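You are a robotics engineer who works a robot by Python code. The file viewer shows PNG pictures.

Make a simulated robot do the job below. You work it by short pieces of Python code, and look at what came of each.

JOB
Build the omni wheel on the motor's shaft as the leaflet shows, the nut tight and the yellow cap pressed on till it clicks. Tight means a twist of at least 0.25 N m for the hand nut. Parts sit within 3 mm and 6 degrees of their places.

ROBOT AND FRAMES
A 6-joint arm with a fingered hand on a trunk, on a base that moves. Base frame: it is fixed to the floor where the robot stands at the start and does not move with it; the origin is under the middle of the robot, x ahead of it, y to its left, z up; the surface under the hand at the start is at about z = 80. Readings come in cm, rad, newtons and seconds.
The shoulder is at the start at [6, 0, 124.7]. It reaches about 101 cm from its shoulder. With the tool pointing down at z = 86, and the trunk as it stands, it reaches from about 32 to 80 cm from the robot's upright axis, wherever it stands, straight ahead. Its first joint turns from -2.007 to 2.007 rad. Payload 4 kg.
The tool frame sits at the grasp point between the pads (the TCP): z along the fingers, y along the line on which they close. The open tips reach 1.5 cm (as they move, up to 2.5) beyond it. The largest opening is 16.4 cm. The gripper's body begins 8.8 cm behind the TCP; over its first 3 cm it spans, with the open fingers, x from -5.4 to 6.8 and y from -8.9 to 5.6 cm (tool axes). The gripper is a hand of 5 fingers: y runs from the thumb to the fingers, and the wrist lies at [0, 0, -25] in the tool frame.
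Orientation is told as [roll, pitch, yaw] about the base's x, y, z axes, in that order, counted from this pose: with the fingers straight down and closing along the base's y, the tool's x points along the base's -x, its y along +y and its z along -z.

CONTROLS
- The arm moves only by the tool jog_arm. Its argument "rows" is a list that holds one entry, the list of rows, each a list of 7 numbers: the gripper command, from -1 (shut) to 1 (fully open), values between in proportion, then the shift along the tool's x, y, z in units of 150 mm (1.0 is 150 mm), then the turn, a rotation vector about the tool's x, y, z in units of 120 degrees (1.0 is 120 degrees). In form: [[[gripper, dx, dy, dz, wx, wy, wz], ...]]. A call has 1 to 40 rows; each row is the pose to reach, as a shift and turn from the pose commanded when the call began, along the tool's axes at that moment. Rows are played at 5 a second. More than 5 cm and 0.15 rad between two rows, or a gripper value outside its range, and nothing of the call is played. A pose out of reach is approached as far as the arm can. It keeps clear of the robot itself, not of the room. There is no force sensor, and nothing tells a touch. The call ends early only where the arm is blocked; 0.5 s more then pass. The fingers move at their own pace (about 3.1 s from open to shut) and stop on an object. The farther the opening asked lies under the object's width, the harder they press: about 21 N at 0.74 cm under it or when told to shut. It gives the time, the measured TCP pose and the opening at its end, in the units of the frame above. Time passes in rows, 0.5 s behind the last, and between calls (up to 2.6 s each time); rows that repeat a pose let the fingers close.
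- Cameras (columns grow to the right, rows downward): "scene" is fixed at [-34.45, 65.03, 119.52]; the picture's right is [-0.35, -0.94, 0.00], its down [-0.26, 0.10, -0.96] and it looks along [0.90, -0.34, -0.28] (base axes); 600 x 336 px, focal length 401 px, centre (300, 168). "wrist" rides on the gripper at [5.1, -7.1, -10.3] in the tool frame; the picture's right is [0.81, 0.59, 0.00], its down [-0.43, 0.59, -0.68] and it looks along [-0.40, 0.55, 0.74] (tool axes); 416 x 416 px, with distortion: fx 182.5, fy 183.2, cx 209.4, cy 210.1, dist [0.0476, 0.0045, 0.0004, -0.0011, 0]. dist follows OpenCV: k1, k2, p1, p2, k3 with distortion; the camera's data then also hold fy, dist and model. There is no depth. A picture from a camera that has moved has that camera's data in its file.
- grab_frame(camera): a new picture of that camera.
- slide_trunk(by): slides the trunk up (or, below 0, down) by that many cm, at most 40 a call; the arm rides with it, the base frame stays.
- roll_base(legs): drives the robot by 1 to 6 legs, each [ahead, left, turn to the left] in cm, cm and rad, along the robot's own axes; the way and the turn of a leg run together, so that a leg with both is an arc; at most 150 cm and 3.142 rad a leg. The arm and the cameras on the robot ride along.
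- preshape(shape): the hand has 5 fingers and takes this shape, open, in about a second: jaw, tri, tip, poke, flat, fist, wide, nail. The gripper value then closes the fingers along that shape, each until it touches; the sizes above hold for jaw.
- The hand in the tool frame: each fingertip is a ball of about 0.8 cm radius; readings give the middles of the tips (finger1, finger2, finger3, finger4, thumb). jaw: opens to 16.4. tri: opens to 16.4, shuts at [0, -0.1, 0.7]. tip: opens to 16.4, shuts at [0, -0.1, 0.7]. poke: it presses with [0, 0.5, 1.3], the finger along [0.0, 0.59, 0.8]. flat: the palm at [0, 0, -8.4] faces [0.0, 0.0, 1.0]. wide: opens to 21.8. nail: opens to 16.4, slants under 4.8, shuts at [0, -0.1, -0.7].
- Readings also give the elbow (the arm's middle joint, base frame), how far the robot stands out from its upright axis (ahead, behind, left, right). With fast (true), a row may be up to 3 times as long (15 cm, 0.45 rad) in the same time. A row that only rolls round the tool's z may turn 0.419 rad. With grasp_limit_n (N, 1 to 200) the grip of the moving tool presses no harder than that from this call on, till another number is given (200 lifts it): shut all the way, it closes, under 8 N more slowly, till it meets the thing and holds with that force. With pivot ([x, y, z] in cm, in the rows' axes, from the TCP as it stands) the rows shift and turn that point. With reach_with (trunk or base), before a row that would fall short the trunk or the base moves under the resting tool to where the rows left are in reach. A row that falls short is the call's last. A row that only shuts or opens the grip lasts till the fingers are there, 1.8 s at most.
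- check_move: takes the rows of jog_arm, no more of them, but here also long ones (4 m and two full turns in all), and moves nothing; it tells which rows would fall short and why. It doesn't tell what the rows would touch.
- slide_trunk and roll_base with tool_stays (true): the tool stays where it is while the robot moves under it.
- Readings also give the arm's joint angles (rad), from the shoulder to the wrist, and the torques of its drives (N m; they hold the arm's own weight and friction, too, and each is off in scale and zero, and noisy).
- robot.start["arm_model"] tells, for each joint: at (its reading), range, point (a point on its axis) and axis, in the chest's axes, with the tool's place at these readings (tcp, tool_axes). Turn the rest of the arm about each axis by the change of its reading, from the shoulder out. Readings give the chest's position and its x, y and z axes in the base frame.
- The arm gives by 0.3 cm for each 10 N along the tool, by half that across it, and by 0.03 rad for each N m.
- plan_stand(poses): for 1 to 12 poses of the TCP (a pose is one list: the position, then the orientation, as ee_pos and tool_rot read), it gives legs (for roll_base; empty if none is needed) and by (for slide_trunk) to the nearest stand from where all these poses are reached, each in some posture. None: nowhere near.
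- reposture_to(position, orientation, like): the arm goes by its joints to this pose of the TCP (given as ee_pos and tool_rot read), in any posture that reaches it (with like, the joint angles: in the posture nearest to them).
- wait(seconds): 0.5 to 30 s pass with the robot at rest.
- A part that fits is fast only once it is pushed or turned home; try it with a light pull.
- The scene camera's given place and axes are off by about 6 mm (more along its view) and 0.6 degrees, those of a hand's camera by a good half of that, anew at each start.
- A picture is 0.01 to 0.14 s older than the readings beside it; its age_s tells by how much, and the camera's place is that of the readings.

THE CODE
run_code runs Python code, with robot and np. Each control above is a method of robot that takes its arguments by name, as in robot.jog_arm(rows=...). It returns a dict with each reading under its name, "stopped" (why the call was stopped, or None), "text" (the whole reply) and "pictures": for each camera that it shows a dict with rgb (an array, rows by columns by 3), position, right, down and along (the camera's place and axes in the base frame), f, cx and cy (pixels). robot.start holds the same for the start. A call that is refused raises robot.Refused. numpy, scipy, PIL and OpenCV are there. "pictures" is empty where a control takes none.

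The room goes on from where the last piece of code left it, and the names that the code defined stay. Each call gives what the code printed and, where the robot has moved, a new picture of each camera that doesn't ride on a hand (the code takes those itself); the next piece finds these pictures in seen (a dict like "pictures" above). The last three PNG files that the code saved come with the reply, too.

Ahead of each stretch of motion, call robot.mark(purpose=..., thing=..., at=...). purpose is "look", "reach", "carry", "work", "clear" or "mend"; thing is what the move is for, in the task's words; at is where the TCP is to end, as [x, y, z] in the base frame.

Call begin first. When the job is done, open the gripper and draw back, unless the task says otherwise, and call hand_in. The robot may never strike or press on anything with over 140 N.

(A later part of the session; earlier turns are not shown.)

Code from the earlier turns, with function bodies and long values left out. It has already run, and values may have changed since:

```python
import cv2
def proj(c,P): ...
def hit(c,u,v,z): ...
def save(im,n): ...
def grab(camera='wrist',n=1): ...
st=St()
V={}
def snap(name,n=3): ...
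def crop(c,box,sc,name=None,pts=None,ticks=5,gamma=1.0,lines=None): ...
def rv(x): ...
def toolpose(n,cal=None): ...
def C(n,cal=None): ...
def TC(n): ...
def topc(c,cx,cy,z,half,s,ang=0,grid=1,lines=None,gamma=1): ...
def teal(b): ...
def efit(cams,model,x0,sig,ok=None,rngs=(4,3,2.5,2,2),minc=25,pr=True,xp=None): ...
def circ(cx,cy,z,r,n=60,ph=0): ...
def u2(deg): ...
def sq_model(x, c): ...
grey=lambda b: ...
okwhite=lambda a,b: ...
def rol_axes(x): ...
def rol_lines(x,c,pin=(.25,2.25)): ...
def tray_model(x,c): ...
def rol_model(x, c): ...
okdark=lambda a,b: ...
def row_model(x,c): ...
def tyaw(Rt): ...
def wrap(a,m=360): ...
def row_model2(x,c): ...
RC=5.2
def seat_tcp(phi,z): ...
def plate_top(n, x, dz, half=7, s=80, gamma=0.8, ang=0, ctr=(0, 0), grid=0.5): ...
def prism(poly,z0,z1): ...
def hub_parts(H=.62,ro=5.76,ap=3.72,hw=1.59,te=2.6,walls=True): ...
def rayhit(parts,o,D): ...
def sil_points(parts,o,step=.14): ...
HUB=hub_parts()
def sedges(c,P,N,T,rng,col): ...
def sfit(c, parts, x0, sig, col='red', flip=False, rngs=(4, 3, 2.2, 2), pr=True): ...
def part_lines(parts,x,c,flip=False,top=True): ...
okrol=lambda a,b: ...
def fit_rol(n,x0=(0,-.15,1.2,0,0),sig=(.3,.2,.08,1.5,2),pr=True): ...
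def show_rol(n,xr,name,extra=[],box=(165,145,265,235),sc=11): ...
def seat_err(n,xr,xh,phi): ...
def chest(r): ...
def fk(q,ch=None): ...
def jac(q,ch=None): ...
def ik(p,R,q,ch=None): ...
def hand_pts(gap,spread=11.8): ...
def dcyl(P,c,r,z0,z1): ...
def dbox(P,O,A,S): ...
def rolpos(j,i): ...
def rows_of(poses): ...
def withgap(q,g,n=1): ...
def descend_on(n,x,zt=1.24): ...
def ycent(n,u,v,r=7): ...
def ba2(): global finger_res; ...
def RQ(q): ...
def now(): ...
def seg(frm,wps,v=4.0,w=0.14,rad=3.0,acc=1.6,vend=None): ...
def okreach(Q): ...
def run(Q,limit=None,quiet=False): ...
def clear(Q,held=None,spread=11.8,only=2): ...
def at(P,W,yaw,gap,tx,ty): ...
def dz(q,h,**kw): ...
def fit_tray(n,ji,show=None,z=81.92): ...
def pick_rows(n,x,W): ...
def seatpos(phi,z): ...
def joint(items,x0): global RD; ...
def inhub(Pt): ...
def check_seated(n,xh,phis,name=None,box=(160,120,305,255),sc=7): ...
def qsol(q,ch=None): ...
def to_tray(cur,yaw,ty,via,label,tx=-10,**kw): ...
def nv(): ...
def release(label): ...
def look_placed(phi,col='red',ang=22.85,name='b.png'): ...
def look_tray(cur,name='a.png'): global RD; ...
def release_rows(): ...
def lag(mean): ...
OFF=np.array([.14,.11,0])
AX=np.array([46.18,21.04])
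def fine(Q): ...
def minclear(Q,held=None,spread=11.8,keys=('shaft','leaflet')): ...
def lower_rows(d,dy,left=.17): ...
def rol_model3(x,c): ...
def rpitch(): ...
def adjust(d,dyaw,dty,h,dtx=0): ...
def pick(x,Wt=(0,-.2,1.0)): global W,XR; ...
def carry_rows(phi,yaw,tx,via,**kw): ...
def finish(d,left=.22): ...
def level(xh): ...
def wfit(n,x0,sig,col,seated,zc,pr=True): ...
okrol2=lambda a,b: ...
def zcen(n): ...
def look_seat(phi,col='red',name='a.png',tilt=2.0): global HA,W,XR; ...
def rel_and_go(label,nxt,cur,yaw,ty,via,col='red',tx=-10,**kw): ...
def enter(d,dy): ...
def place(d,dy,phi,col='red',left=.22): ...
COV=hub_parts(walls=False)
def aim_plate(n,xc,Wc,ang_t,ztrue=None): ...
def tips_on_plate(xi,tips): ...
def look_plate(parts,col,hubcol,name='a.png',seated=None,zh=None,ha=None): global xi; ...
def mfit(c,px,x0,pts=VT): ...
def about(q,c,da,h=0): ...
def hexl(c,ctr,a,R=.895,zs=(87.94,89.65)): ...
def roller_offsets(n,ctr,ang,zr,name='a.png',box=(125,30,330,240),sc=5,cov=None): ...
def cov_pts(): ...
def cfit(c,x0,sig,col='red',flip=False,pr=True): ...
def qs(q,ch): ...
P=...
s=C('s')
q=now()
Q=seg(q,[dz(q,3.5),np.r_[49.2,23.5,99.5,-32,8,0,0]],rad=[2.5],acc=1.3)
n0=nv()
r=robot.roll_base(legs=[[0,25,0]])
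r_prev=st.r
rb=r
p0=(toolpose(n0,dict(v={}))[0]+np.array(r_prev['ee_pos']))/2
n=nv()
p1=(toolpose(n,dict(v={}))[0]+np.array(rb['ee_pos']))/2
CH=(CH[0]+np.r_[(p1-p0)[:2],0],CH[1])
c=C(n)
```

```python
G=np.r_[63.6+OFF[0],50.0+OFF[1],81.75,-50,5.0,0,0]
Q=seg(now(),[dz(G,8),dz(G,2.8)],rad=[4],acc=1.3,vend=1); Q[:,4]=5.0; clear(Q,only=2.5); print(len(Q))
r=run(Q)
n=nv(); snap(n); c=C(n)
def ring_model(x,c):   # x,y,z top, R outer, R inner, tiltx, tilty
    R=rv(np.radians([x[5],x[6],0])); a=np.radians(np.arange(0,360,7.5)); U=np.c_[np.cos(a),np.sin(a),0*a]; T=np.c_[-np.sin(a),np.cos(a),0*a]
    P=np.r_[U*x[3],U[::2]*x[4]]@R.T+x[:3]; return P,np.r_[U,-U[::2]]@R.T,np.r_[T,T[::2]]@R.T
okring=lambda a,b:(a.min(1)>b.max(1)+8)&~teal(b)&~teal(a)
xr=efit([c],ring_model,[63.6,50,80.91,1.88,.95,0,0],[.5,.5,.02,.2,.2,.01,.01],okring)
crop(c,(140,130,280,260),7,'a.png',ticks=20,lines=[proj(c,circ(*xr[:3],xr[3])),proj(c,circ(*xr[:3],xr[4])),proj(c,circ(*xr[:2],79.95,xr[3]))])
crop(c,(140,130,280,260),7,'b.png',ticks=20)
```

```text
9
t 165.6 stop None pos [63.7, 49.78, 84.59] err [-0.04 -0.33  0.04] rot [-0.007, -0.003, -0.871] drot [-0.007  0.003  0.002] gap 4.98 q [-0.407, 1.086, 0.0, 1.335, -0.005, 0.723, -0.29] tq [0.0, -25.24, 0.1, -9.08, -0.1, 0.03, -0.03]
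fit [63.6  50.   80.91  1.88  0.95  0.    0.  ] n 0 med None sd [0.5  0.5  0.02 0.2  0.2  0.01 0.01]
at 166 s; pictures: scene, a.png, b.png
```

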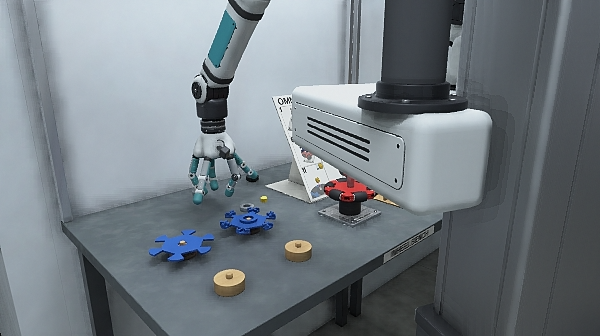

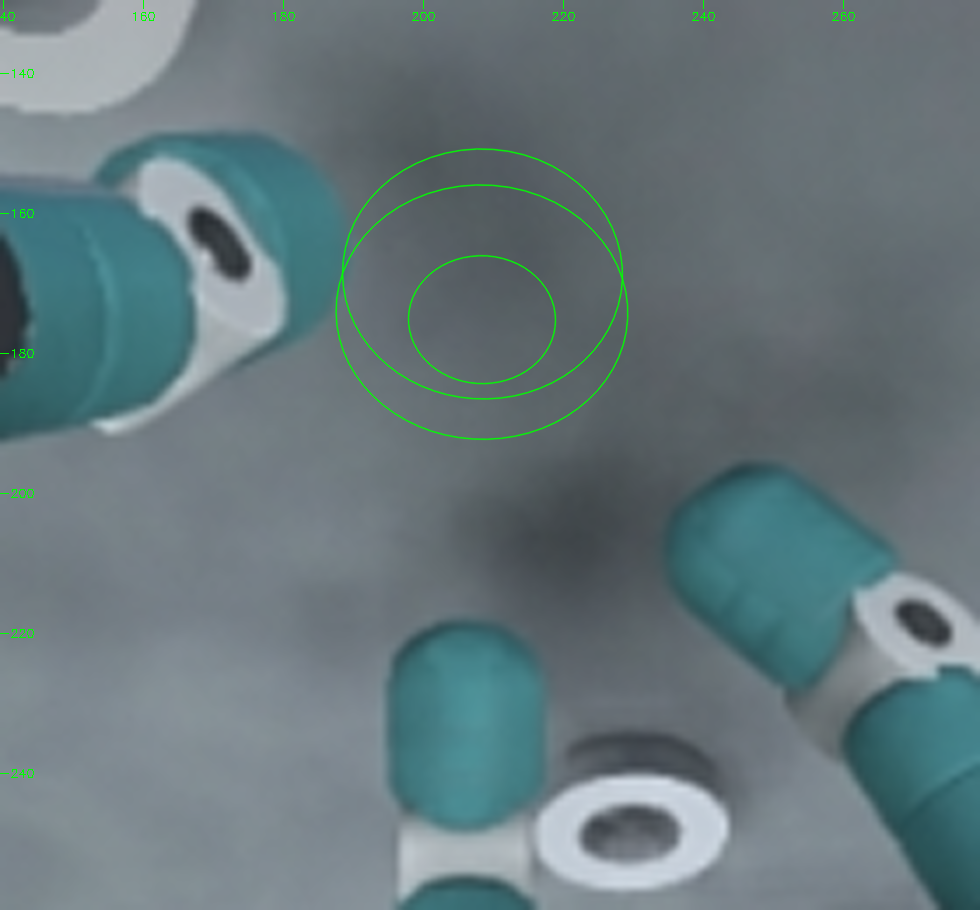

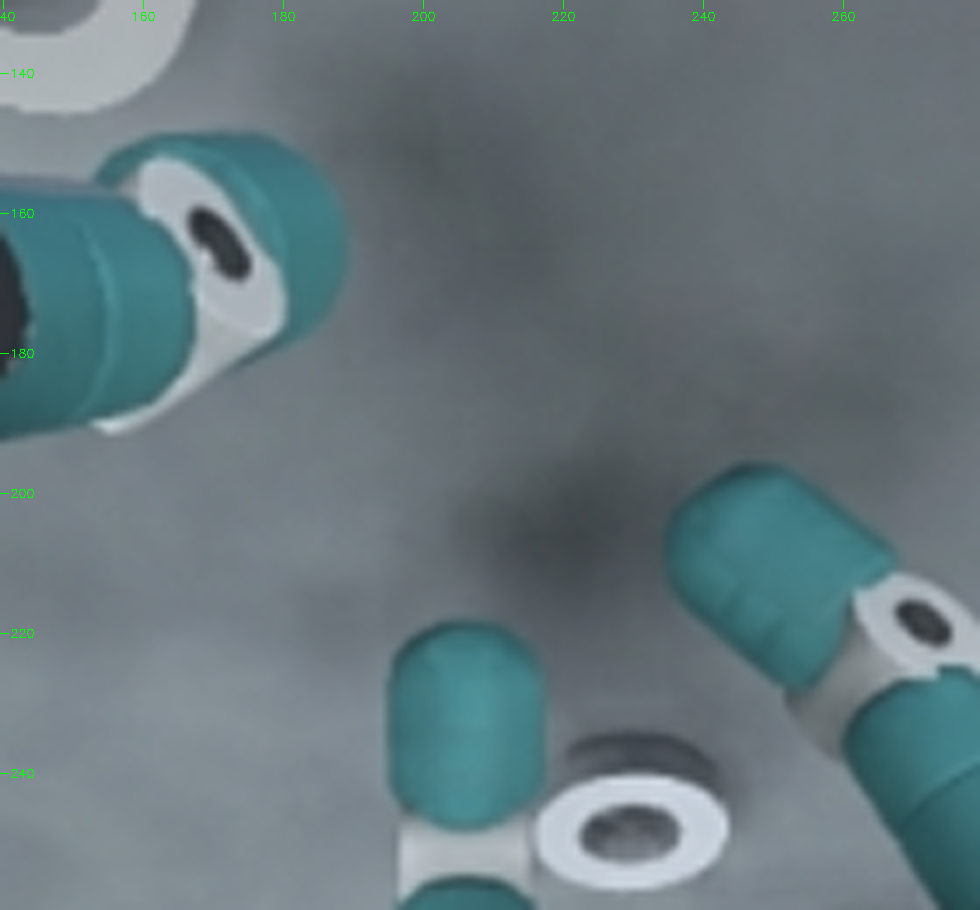

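```python
print(Q); print(r['text'])
save(cv2.resize(c['rgb'],None,fx=2.5,fy=2.5,interpolation=cv2.INTER_CUBIC),'a.png')
sp=V['s']; V['s2']=grab('scene',3)
save(np.vstack([crop(C('s'),(140,160,330,270),5,None,gamma=.8,ticks=20),crop(C('s2'),(140,160,330,270),5,None,gamma=.8,ticks=20)]),'b.png')
print(hit(c,146,127,80.91),hit(c,230,248.5,80.91))
```

```text
[[ 49.885  48.612  99.003 -32.917   5.      0.      0.   ]
 [ 51.69   48.807  97.797 -35.144   5.      0.      0.   ]
 [ 54.559  49.117  95.882 -38.68    5.      0.      0.   ]
 [ 57.828  49.471  93.699 -42.71    5.      0.      0.   ]
 [ 61.081  49.823  91.494 -46.722   5.      0.      0.   ]
 [ 63.328  50.065  88.927 -49.493   5.      0.      0.   ]
 [ 63.74   50.11   86.523 -50.      5.      0.      0.   ]
 [ 63.74   50.11   85.043 -50.      5.      0.      0.   ]
 [ 63.74   50.11   84.55  -50.      5.      0.      0.   ]]
time_s: 165.6
ee_pos: [63.7, 49.78, 84.59]
tool_rot: [-0.007, -0.003, -0.871]
finger_gap: 4.98
shape: tri
fingertips: [[11.07, -3.6, -0.93], [1.96, 2.63, 0.65], [-2.05, 2.61, 0.61], [-10.93, -3.48, -0.68], [0.01, -3.29, 0.73]]
joint angles: [-0.407, 1.086, 0.0, 1.335, -0.005, 0.723, -0.29]
joint torques: [0.0, -25.24, 0.1, -9.08, -0.1, 0.03, -0.03]
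elbow: [36.32, 38.23, 137.52]
joints allow a turn about the tool's z of: [3.316, -2.618]
trunk travel left (down, up): [-77.5, 21.5]
robot x, y, heading: [-0.1, 24.74, 0.005]
stands out: [71.1, 30.8, 32.3, 30.8]
chest position: [0.28, 25.25, 124.77]
chest axes: [[1.0, -0.0003, -0.0021], [0.0002, 1.0, -0.0019], [0.0021, 0.0019, 1.0]]
[59.829 45.106 80.91 ] [74.43 53.58 80.91]
at 166 s; pictures: a.png, b.png
```

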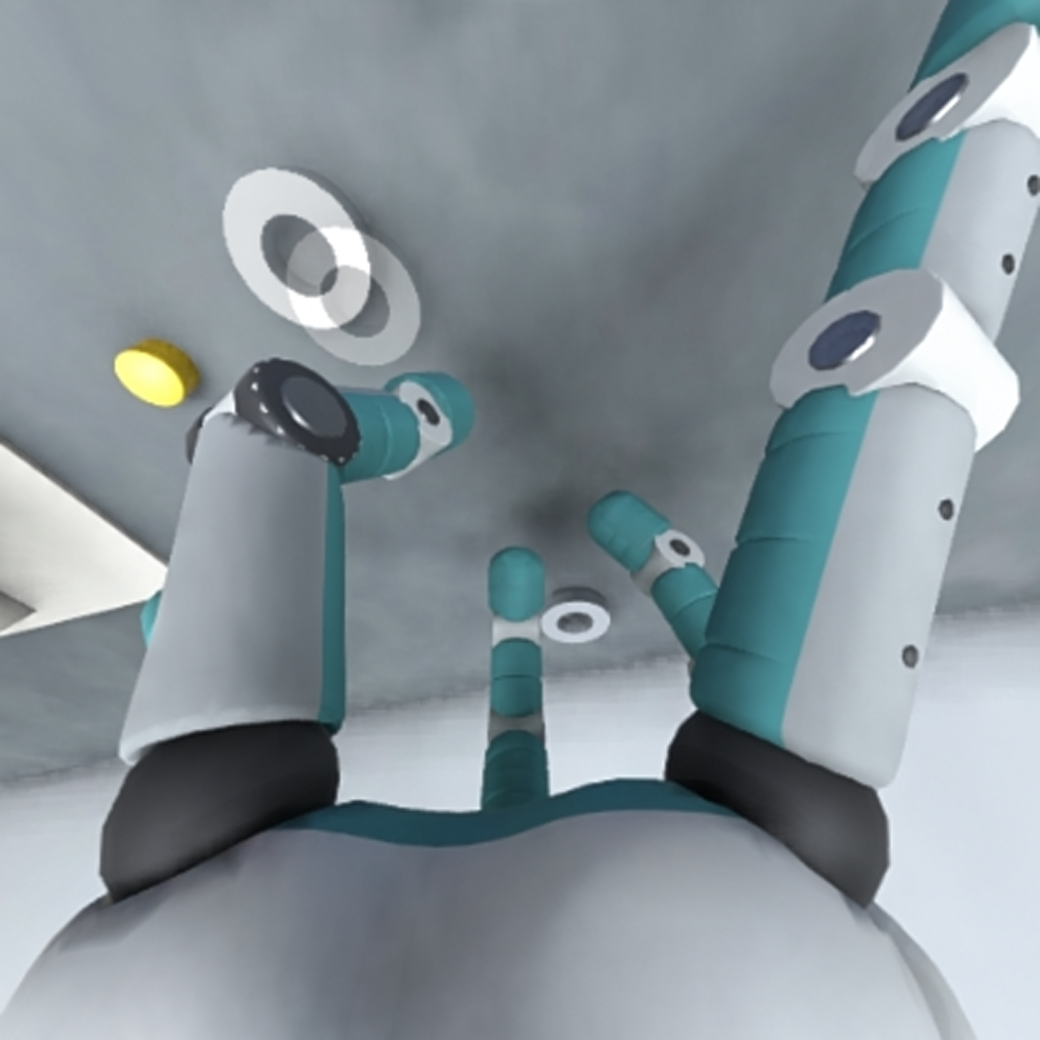

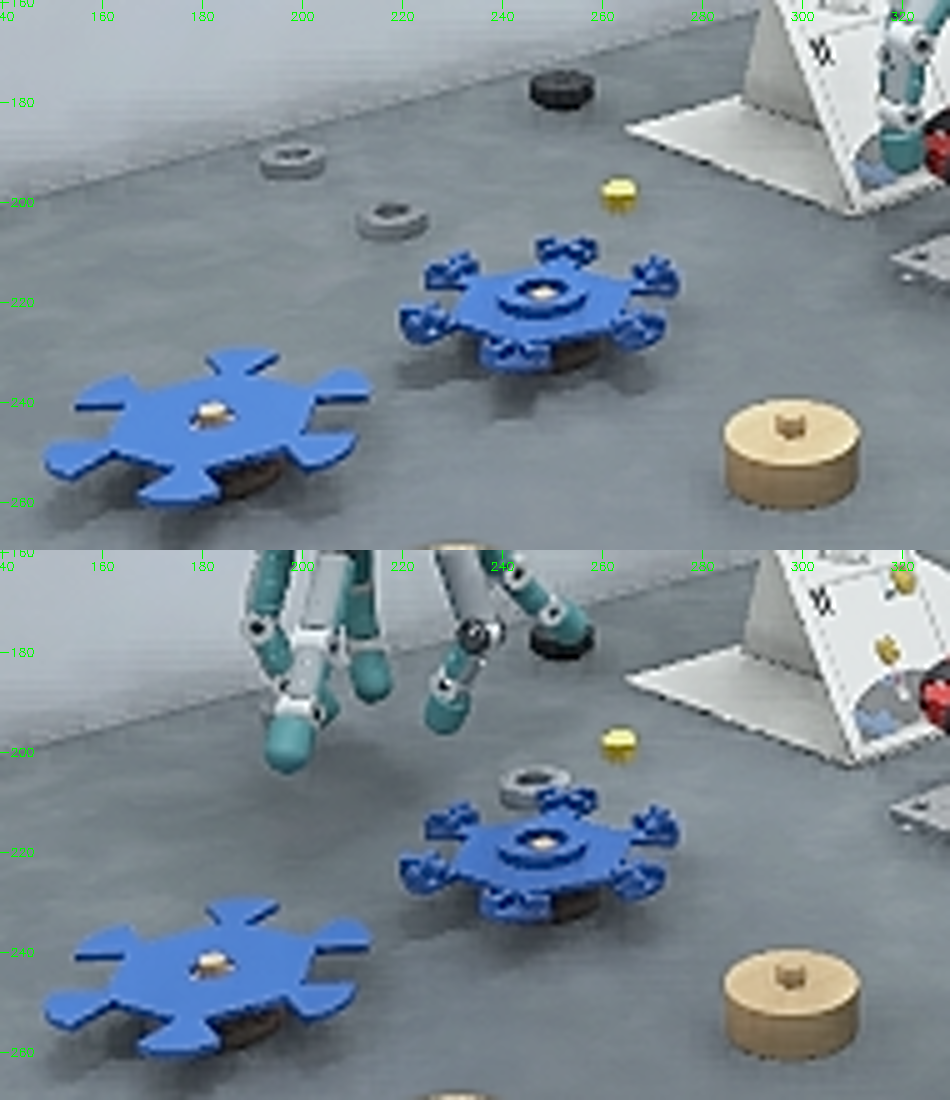

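```python
n=nv(); snap(n); c=C(n)
P0=hit(c,118,99,80.91); print(P0)
xr=efit([c],ring_model,[*P0[:2],80.91,1.88,.95,0,0],[.5,.5,.02,.2,.2,.01,.01],okring)
crop(c,(40,30,240,200),5,'a.png',ticks=20,lines=[proj(c,circ(*xr[:3],xr[3])),proj(c,circ(*xr[:3],xr[4])),proj(c,circ(*xr[:2],79.95,xr[3]))])
print(hit(c,61,150,81.0))
```

```text
[58.206 43.569 80.91 ]
fit [58.408 43.618 80.91   1.824  0.948 -0.    -0.   ] n 72 med 0.119 sd [0.006 0.009 0.02  0.004 0.004 0.01  0.01 ]
[62.185 38.225 81.   ]
at 166 s; pictures: a.png
```

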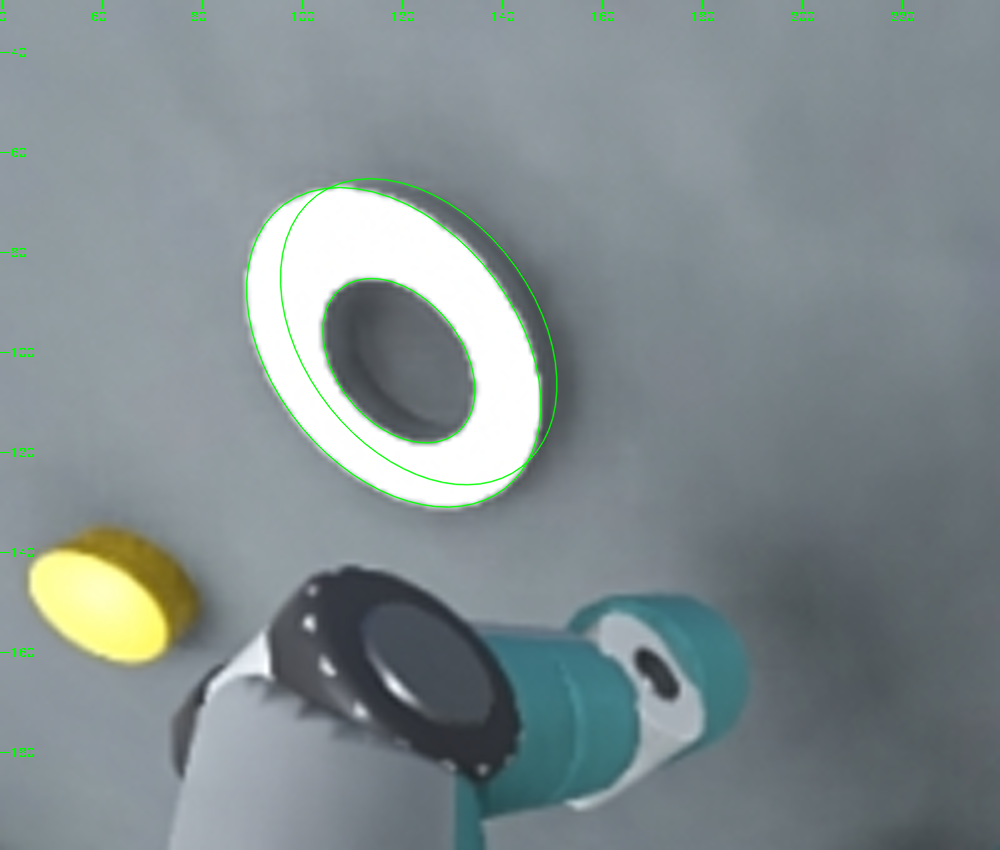

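```python
G=np.r_[58.4+OFF[0],43.6+OFF[1],81.75,-77,5.0,0,0]
robot.mark(purpose='reach',thing='first grey ring',at=list(G[:3]))
Q=seg(now(),[dz(G,3.4),dz(G,2.2)],rad=[1.5],acc=1.3,vend=1,v=3); Q[:,4]=5.0; clear(Q,only=2.5); print(len(Q))
r=run(Q)
n=nv(); snap(n); c=C(n)
xr=efit([c],ring_model,[*xr[:2],80.91,1.83,.95,0,0],[.5,.5,.1,.02,.02,.01,.01],okring)
crop(c,(140,130,280,260),7,'a.png',ticks=20,lines=[proj(c,circ(*xr[:3],xr[3])),proj(c,circ(*xr[:3],xr[4])),proj(c,circ(*xr[:2],xr[2]-.96,xr[3]))])
p,Rt=toolpose(n); print('ring in tool',Rt.T@(xr[:3]-p))
```

```text
bluehub [5.7, 5.3, 4.1, 3.2, 2.6, 1.9, 1.7]
table [2.8, 2.9, 3.0, 3.2, 3.2, 2.5, 2.1]
7
t 167.6 stop None pos [58.48, 43.58, 84.03] err [-0.06 -0.13  0.08] rot [0.0, -0.001, -1.347] drot [-0.001 -0.    -0.003] gap 4.98 q [-0.337, 0.96, 0.0, 1.635, 0.002, 0.543, 0.112] tq [0.0, -22.74, 0.14, -7.86, -0.18, 0.2, -0.06]
fit [58.329 43.643 80.883  1.821  0.952 -0.     0.   ] n 66 med 0.051 sd [0.051 0.024 0.085 0.012 0.008 0.01  0.01 ]
ring in tool [ 0.098 -0.246  3.194]
at 168 s; pictures: scene, a.png
```

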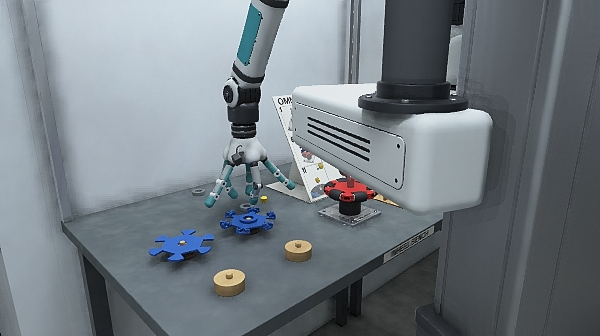

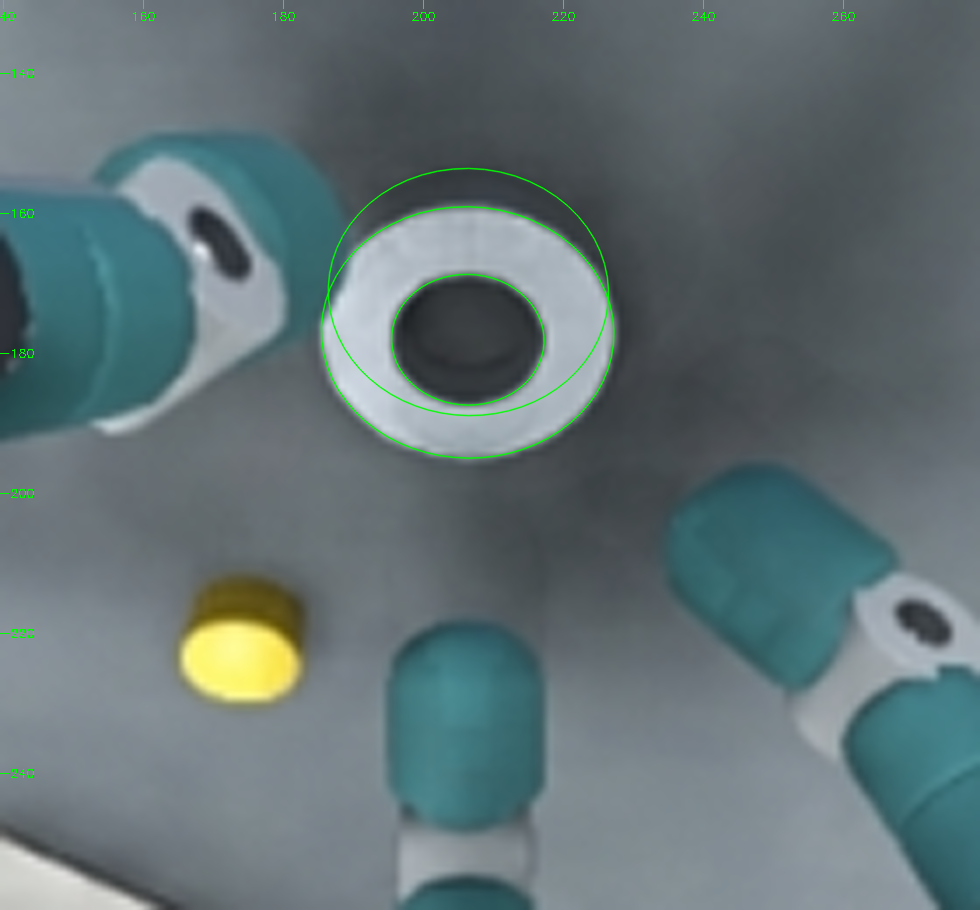

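```python
def shift_tool(q,v): q=np.array(q,float); q[:3]+=RQ(q)@np.array(v,float); return q
G=shift_tool(now(),[.1,-.11,2.38]); h=2.38
Q=np.array([dz(G,.85*h),dz(G,.5*h,gap=4.6),dz(G,.18*h,gap=4.4),dz(G,0,gap=4.2),dz(G,0,gap=2.4),dz(G,0,gap=2.4)])
r=run(Q,limit=8); print(r['fingertips'])
def fit_ring(n,x0,name='a.png',box=(150,140,270,250),sc=8):
    c=TC(n); x=efit([c],ring_model,[*x0[:3],1.825,.95,0,0],[.5,.5,.3,.01,.01,3,3],okring)
    R=rv(np.radians([x[5],x[6],0])); L=[proj(c,circ(0,0,z,rr)@R.T+x[:3]) for z,rr in ((0,x[3]),(0,x[4]),(.96,x[3]))]
    crop(c,box,sc,name,ticks=20,lines=L,gamma=.8); return x
n=nv(); snap(n); xg=fit_ring(n,[0,-.14,.77])
```

```text
t 170.2 stop None pos [58.44, 43.56, 81.54] err [ 0.03  -0.223 -0.03 ] rot [0.0, -0.001, -1.347] drot [-0.001 -0.    -0.003] gap 3.2 q [-0.339, 1.014, 0.0, 1.614, 0.002, 0.51, 0.113] tq [0.28, -23.31, 0.16, -7.52, -0.09, 0.08, -0.02]
[[9.98, -3.33, 0.07], [1.43, 1.85, 0.62], [-1.44, 1.92, 0.61], [-9.82, -3.23, 0.15], [-0.08, -2.19, 0.65]]
fit [0.018 0.021 0.66  1.823 0.954 0.151 0.106] n 51 med 0.049 sd [0.036 0.047 0.073 0.009 0.007 0.509 0.586]
at 170 s; pictures: scene, a.png
```

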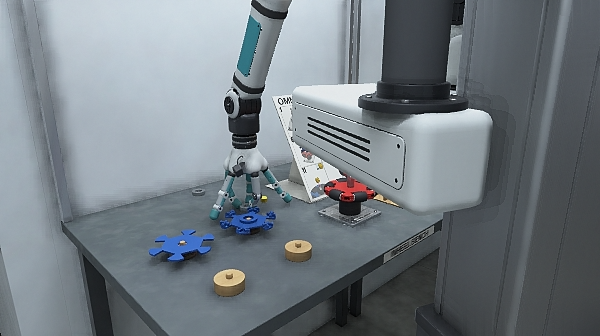

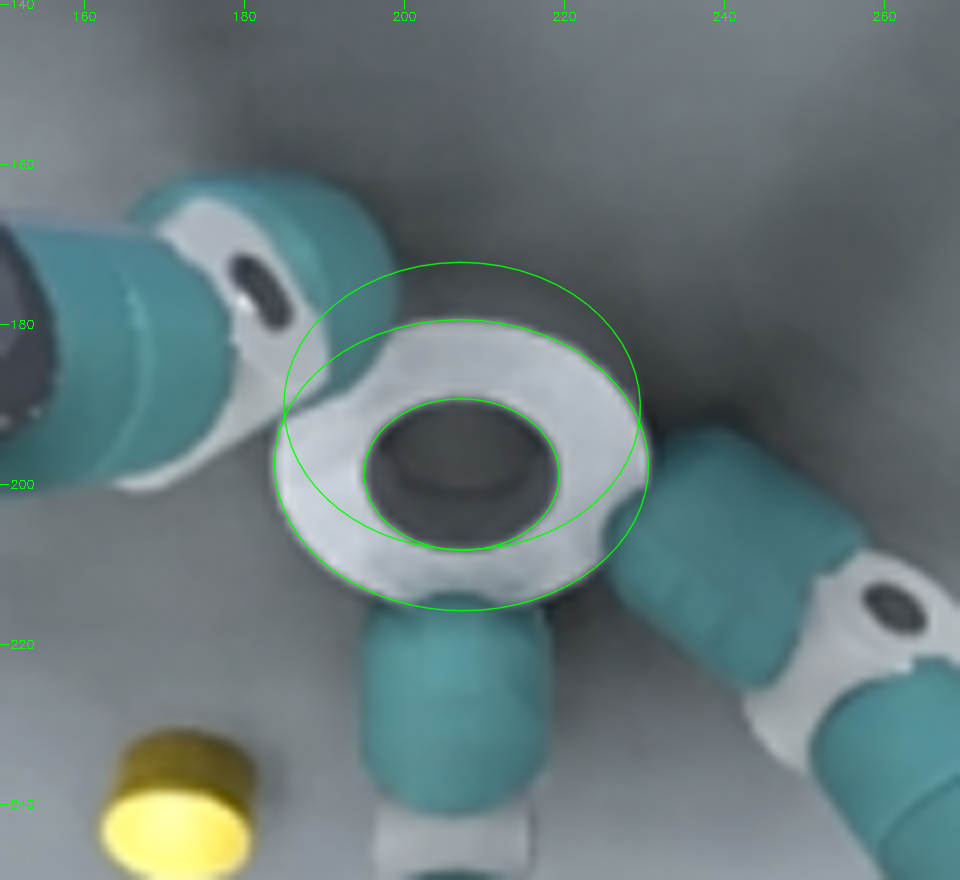

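```python
q=now(); H=at([AX[0],AX[1],94.8],xg[:3],-45,2.4,0,0); print(H)
robot.mark(purpose='carry',thing='first grey ring',at=[AX[0],AX[1],88.9])
Q=seg(q,[dz(q,5.5),np.r_[50.5,35,95.5,-62,2.4,0,0],dz(H,1.8)+[0,2,0,0,0,0,0],H],rad=[3,6,1.6],v=3.6,acc=.9,vend=.7); Q=np.r_[Q,Q[-1:]]
RH=np.array([[*(1.4*u2(a)),1.15,.6] for a in range(0,360,45)])
print(len(Q),minclear(Q,RH,10.3)); clear(Q,RH,10.3,only=1.2)
r=run(Q)
n=nv(); snap(n); xg=fit_ring(n,xg); c=C(n)
xc=cfit(c,[*AX,87.1,24.5,0,0],[.3,.3,.1,3,1,1])
p,Rt=toolpose(n); Pg=p+Rt@xg[:3]; print('ring',Pg,'to cover centre',xc[:2]-Pg[:2],'tilt',np.degrees((Rt@rv(np.radians([xg[5],xg[6],0])))[:2,2]))
xm=efit([c],sq_model,[*AX,80.68,22.85,5.45],[.3,.3,.03,.3,.001],okwhite)
crop(c,(120,60,300,250),5,'b.png',ticks=20,gamma=.7,lines=part_lines(COV,xc,c)+[proj(c,circ(*xc[:2],93.2,.48))])
```

```text
[ 46.317  21.123  95.46  -45.      2.4     0.      0.   ]
15 {'shaft': 0.52, 'leaflet': 3.45}
shaft [14.7, 14.7, 14.5, 12.8, 10.4, 8.1, 6.0, 4.7, 4.8, 3.1, 2.1, 1.4, 0.7, 0.5, 0.5]
table [0.1, 1.7, 4.0, 6.6, 8.7, 10.8, 12.5, 13.7, 14.4, 14.8, 15.0, 14.3, 13.6, 13.4, 13.4]
t 173.4 stop None pos [46.21, 20.91, 95.65] err [-0.107 -0.213  0.19 ] rot [-0.003, 0.001, -0.784] drot [-0.001  0.003  0.001] gap 3.29 q [0.106, 0.44, 0.0, 2.231, -0.003, 0.473, -0.888] tq [0.44, -15.17, 0.21, -7.32, -0.21, 0.21, -0.01]
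fit [-0.007  0.046  0.664  1.822  0.956  0.312 -0.383] n 42 med 0.085 sd [0.04  0.053 0.081 0.01  0.008 0.697 0.815]
cfit [46.192 21.184 87.14  24.305 -0.64  -0.487 -0.117] n 93 med 0.12 sd [0.016 0.007 0.035 0.12  0.33  0.491]
ring [46.358 21.041 94.943] to cover centre [-0.166  0.143] tilt [-0.128 -0.539]
fit [46.194 21.15  80.671 22.793  5.45 ] n 32 med 0.089 sd [0.008 0.013 0.029 0.095 0.001]
at 173 s; pictures: scene, a.png, b.png
```

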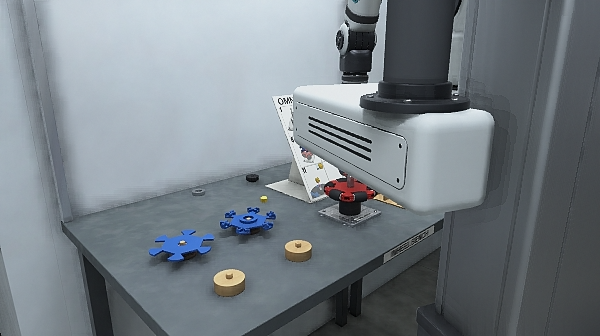

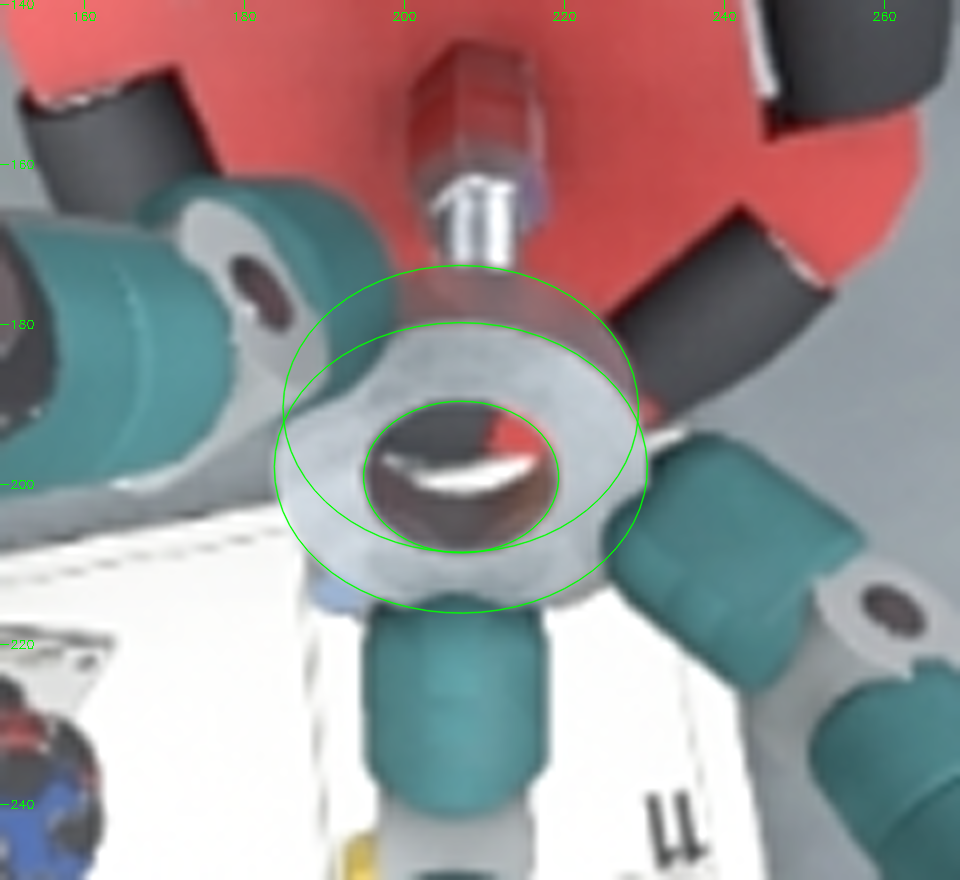

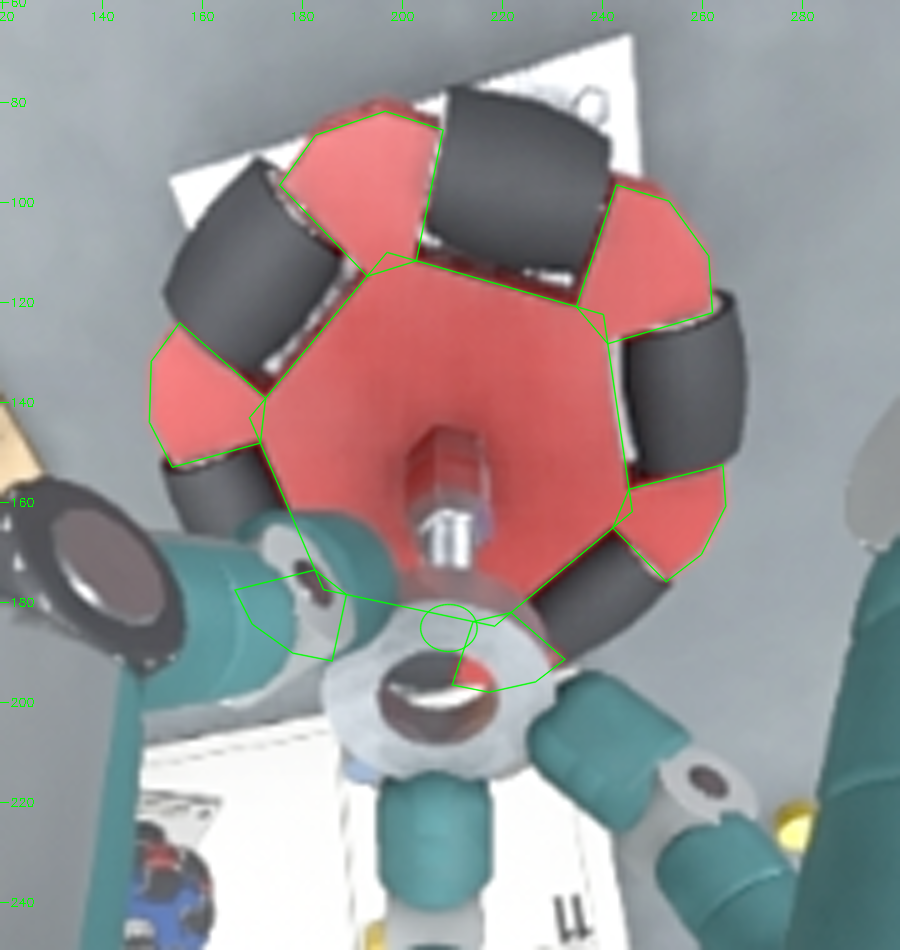

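```python
q=now(); g=q.copy(); g[:2]+=[-.14,.14]; g[2]=92.1
Q=np.array([dz(g,3.1),dz(g,2.4),dz(g,1.4),dz(g,.55),dz(g,.1),g]); r=run(Q)
def look_ring(zc,col='red',ang=24.5):
    global xg
    n=nv(); snap(n); xg=fit_ring(n,xg); c=C(n)
    xc=cfit(c,[*AX,zc,ang,0,0],[.3,.3,.1,3,1,1],col=col)
    p,Rt=toolpose(n); Pg=p+Rt@xg[:3]; print('ring',Pg,'to cover centre',xc[:2]-Pg[:2],'ring bottom over cover %.2f'%(Pg[2]-.96-xc[2]),'tilt',np.degrees((Rt@rv(np.radians([xg[5],xg[6],0])))[:2,2]))
    crop(c,(130,70,300,250),5,'b.png',ticks=20,gamma=.7,lines=part_lines(COV,xc,c)+[proj(c,circ(*xc[:2],93.2,.48))])
    return xc[:2]-Pg[:2],Pg,xc
d,Pg,xc=look_ring(87.1)
```

```text
t 174.8 stop None pos [46.03, 20.97, 92.19] err [-0.147 -0.293  0.09 ] rot [-0.005, 0.001, -0.787] drot [-0.003  0.004 -0.002] gap 3.29 q [0.101, 0.531, 0.0, 2.222, -0.005, 0.393, -0.88] tq [0.35, -16.79, 0.22, -6.58, -0.14, 0.16, -0.07]
fit [0.012 0.024 0.627 1.823 0.955 0.036 0.05 ] n 45 med 0.08 sd [0.037 0.049 0.075 0.009 0.007 0.662 0.672]
cfit [46.241 21.127 87.301 24.094 -0.748 -0.689 -0.159] n 79 med 0.22 sd [0.017 0.009 0.037 0.141 0.414 0.437]
ring [46.196 21.194 91.677] to cover centre [ 0.045 -0.067] ring bottom over cover 3.42 tilt [-0.25  -0.093]
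at 175 s; pictures: scene, a.png, b.png
```

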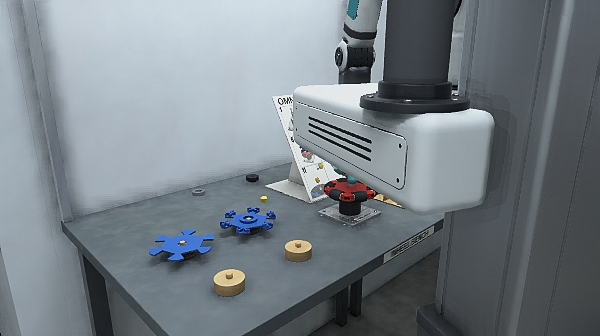

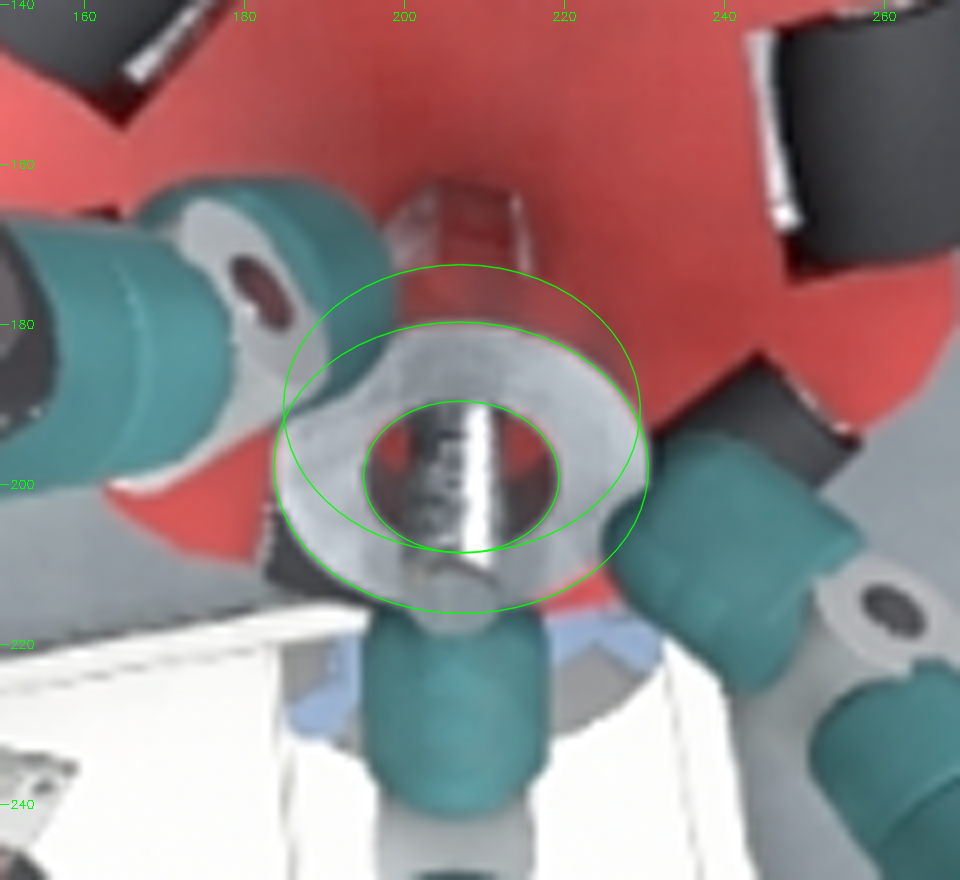

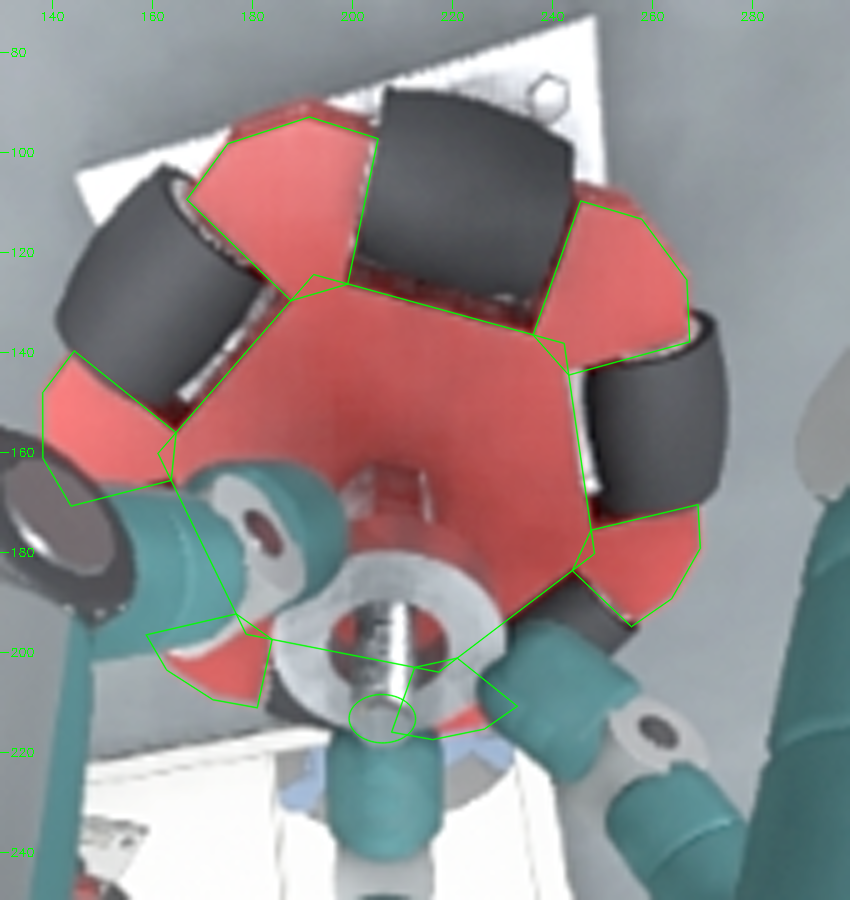

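```python
q=now(); q[:2]+=[.03,-.03]
r=run(np.array([dz(q,-.3),dz(q,-.75),dz(q,-1.2),dz(q,-1.6)]))
d,Pg,xc=look_ring(87.1)
if abs(xg[2]-.64)<.15 and np.hypot(xg[5],xg[6])<3:
    h=Pg[2]-.96-xc[2]-.25; q=now(); q[:2]+=.4*d
    r=run(np.array([dz(q,-.2*h),dz(q,-.55*h),dz(q,-.88*h),dz(q,-h)]))
    d,Pg,xc=look_ring(87.1)
```

```text
t 175.9 stop None pos [46.2, 20.96, 90.62] err [-0.007 -0.273  0.12 ] rot [-0.006, 0.002, -0.786] drot [-0.003  0.006 -0.001] gap 3.27 q [0.103, 0.576, 0.0, 2.208, -0.005, 0.361, -0.883] tq [0.42, -17.62, 0.12, -6.36, -0.09, -0.24, -0.04]
fit [0.016 0.035 0.618 1.822 0.958 0.641 0.045] n 49 med 0.084 sd [0.038 0.05  0.076 0.01  0.008 0.553 0.616]
cfit [46.137 21.047 87.183 24.367 -0.018 -0.569 -0.276] n 76 med 0.21 sd [0.014 0.007 0.028 0.127 0.345 0.303]
ring [46.236 21.029 89.991] to cover centre [-0.099  0.017] ring bottom over cover 1.85 tilt [-0.767 -0.563]
t 177.0 stop None pos [46.19, 21.01, 88.97] err [ 0.022 -0.229  0.068] rot [-0.006, 0.002, -0.786] drot [-0.003  0.006 -0.001] gap 3.26 q [0.103, 0.621, 0.0, 2.197, -0.007, 0.326, -0.881] tq [0.57, -17.39, 0.09, -5.75, -0.06, 0.0, -0.07]
fit [ 0.044  0.026  0.64   1.821  0.967 -0.117 -1.117] n 44 med 0.118 sd [0.041 0.055 0.082 0.011 0.013 0.715 0.684]
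cfit [46.141 21.142 87.216 24.644  0.14  -0.366 -0.327] n 72 med 0.26 sd [0.02  0.011 0.031 0.172 0.425 0.224]
ring [46.182 21.099 88.381] to cover centre [-0.041  0.042] ring bottom over cover 0.20 tilt [ 0.658 -0.767]
at 177 s; pictures: scene, a.png, b.png
```

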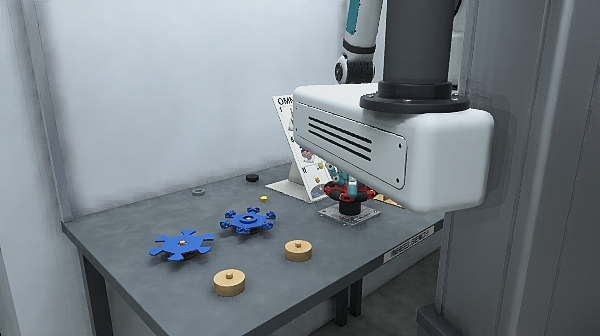

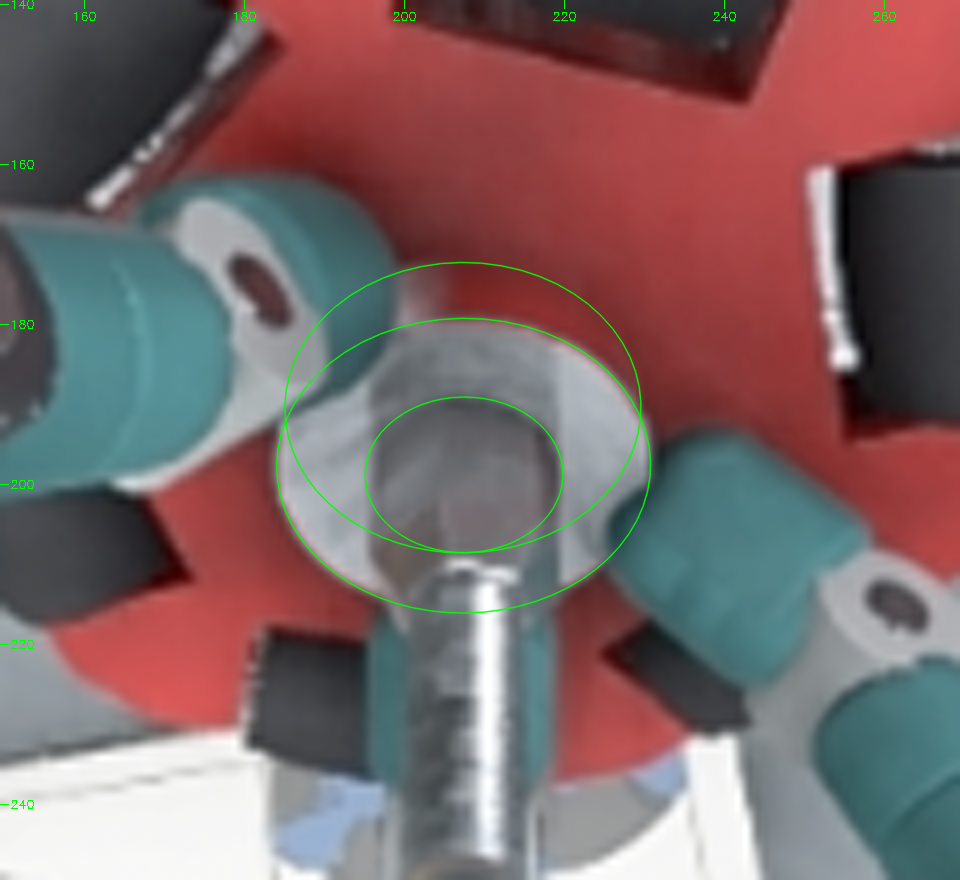

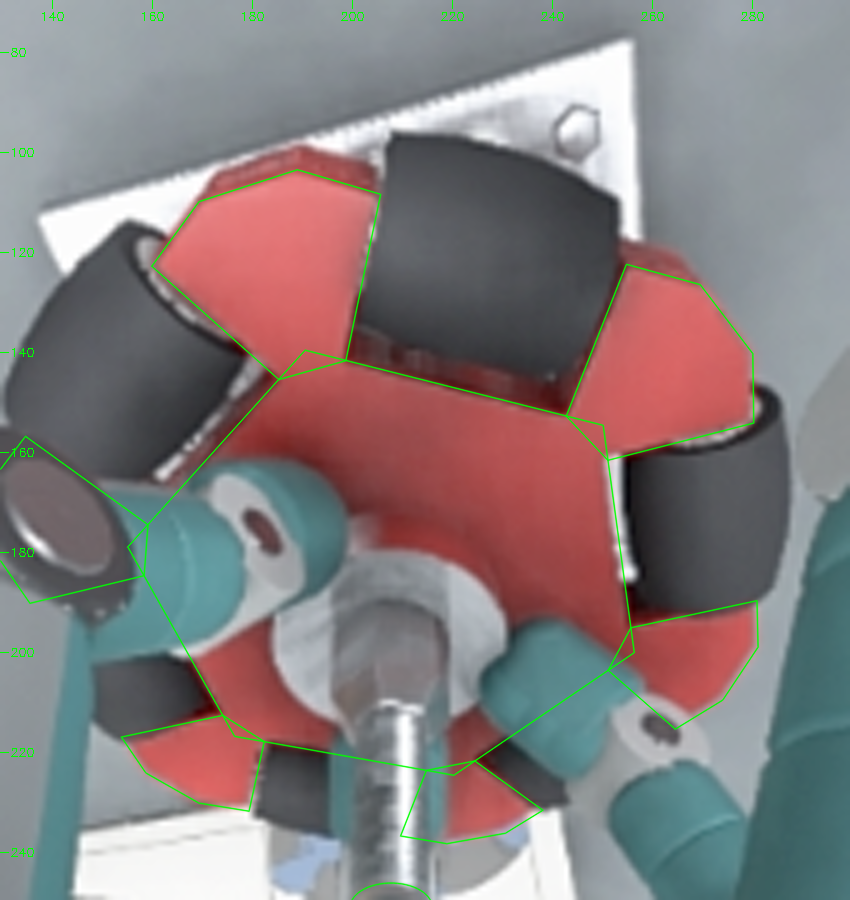

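```python
q=now(); robot.mark(purpose='clear',thing='first grey ring',at=[AX[0],AX[1],96])
WHB=np.array([0,-1.55,.43]); G=at([46.5,46.15,82.3],WHB,-25.1,12,0,0)
r=run(np.array([dz(q,-.08),dz(q,-.08,gap=4.3),dz(q,.3,gap=4.3)]))
n=nv(); snap(n); c=C(n)
xc=cfit(c,[*AX,87.1,24.5,0,0],[.3,.3,.1,3,1,1])
xr=efit([c],ring_model,[*xc[:2],xc[2]+.96,1.825,.95,0,0],[.1,.1,.3,.01,.01,2,2],okring); print('ring top over cover',xr[2]-xc[2])
crop(c,(130,90,300,260),5,'b.png',ticks=20,gamma=.7,lines=[proj(c,circ(*xr[:3],xr[3])),proj(c,circ(*xr[:2],xc[2],xr[3]))])
q=now()
Q=seg(q,[dz(q,7.6),np.r_[46.6,32,96.5,-35,12,0,0],dz(G,7),dz(G,3.2)],rad=[1.6,5,3],acc=1.3,vend=1)
for a in Q: a[4]=4.3 if a[2]<90 and a[1]<25 else 12
print(len(Q),minclear(Q)); clear(Q,only=1.5)
assert abs(xr[2]-xc[2]-.96)<.2
robot.mark(purpose='reach',thing='blue hub',at=list(G[:3]))
r=run(Q)
n=nv(); snap(n); c=C(n)
xb=sfit(c,HUB,[46.5,46.15,82.25,34.9,0,0],[.5,.5,.3,5,2,2],col='blue')
crop(c,(100,50,330,270),4,'a.png',ticks=20,gamma=.7,lines=part_lines(HUB,xb,c))
save(topc(c,xb[0],xb[1],xb[2],3,120,ang=xb[3],gamma=.7),'c.png')
```

```text
t 178.9 stop None pos [46.05, 20.96, 89.37] err [-0.118 -0.279  0.168] rot [-0.005, 0.001, -0.786] drot [-0.003  0.004 -0.001] gap 4.22 q [0.103, 0.609, 0.0, 2.201, -0.007, 0.332, -0.881] tq [0.12, -16.58, 0.19, -5.99, -0.11, 0.17, -0.03]
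cfit [46.159 21.177 87.109 24.502 -0.016 -0.042 -0.278] n 70 med 0.16 sd [0.019 0.008 0.029 0.122 0.302 0.212]
fit [46.204 21.128 88.043  1.818  0.968 -0.508  0.306] n 55 med 0.115 sd [0.061 0.01  0.08  0.012 0.012 0.529 0.618]
ring top over cover 0.9332503946461657
13 {'shaft': 3.42, 'leaflet': 6.57}
wheel [0.9, 3.1, 6.5, 7.5, 7.3, 6.7, 6.4, 7.3, 9.5, 11.7, 12.4, 12.4, 12.4]
bluehub [12.6, 13.8, 16.1, 14.7, 12.8, 11.4, 10.2, 8.6, 7.0, 5.5, 3.4, 1.9, 1.4]
t 182.0 stop None pos [47.17, 47.34, 86.04] err [-0.128 -0.324  0.11 ] rot [-0.004, 0.001, -0.44] drot [-0.003  0.003 -0.002] gap 11.94 q [-0.496, 0.78, 0.0, 1.967, -0.003, 0.396, -0.634] tq [0.75, -19.16, 0.21, -6.7, -0.03, 0.01, -0.06]
sfit [46.527 46.146 82.39  34.895 -0.344  0.275 -0.175] n 302 med 0.213 sd [0.004 0.005 0.012 0.061 0.129 0.143]
at 182 s; pictures: scene, b.png, a.png, c.png
```

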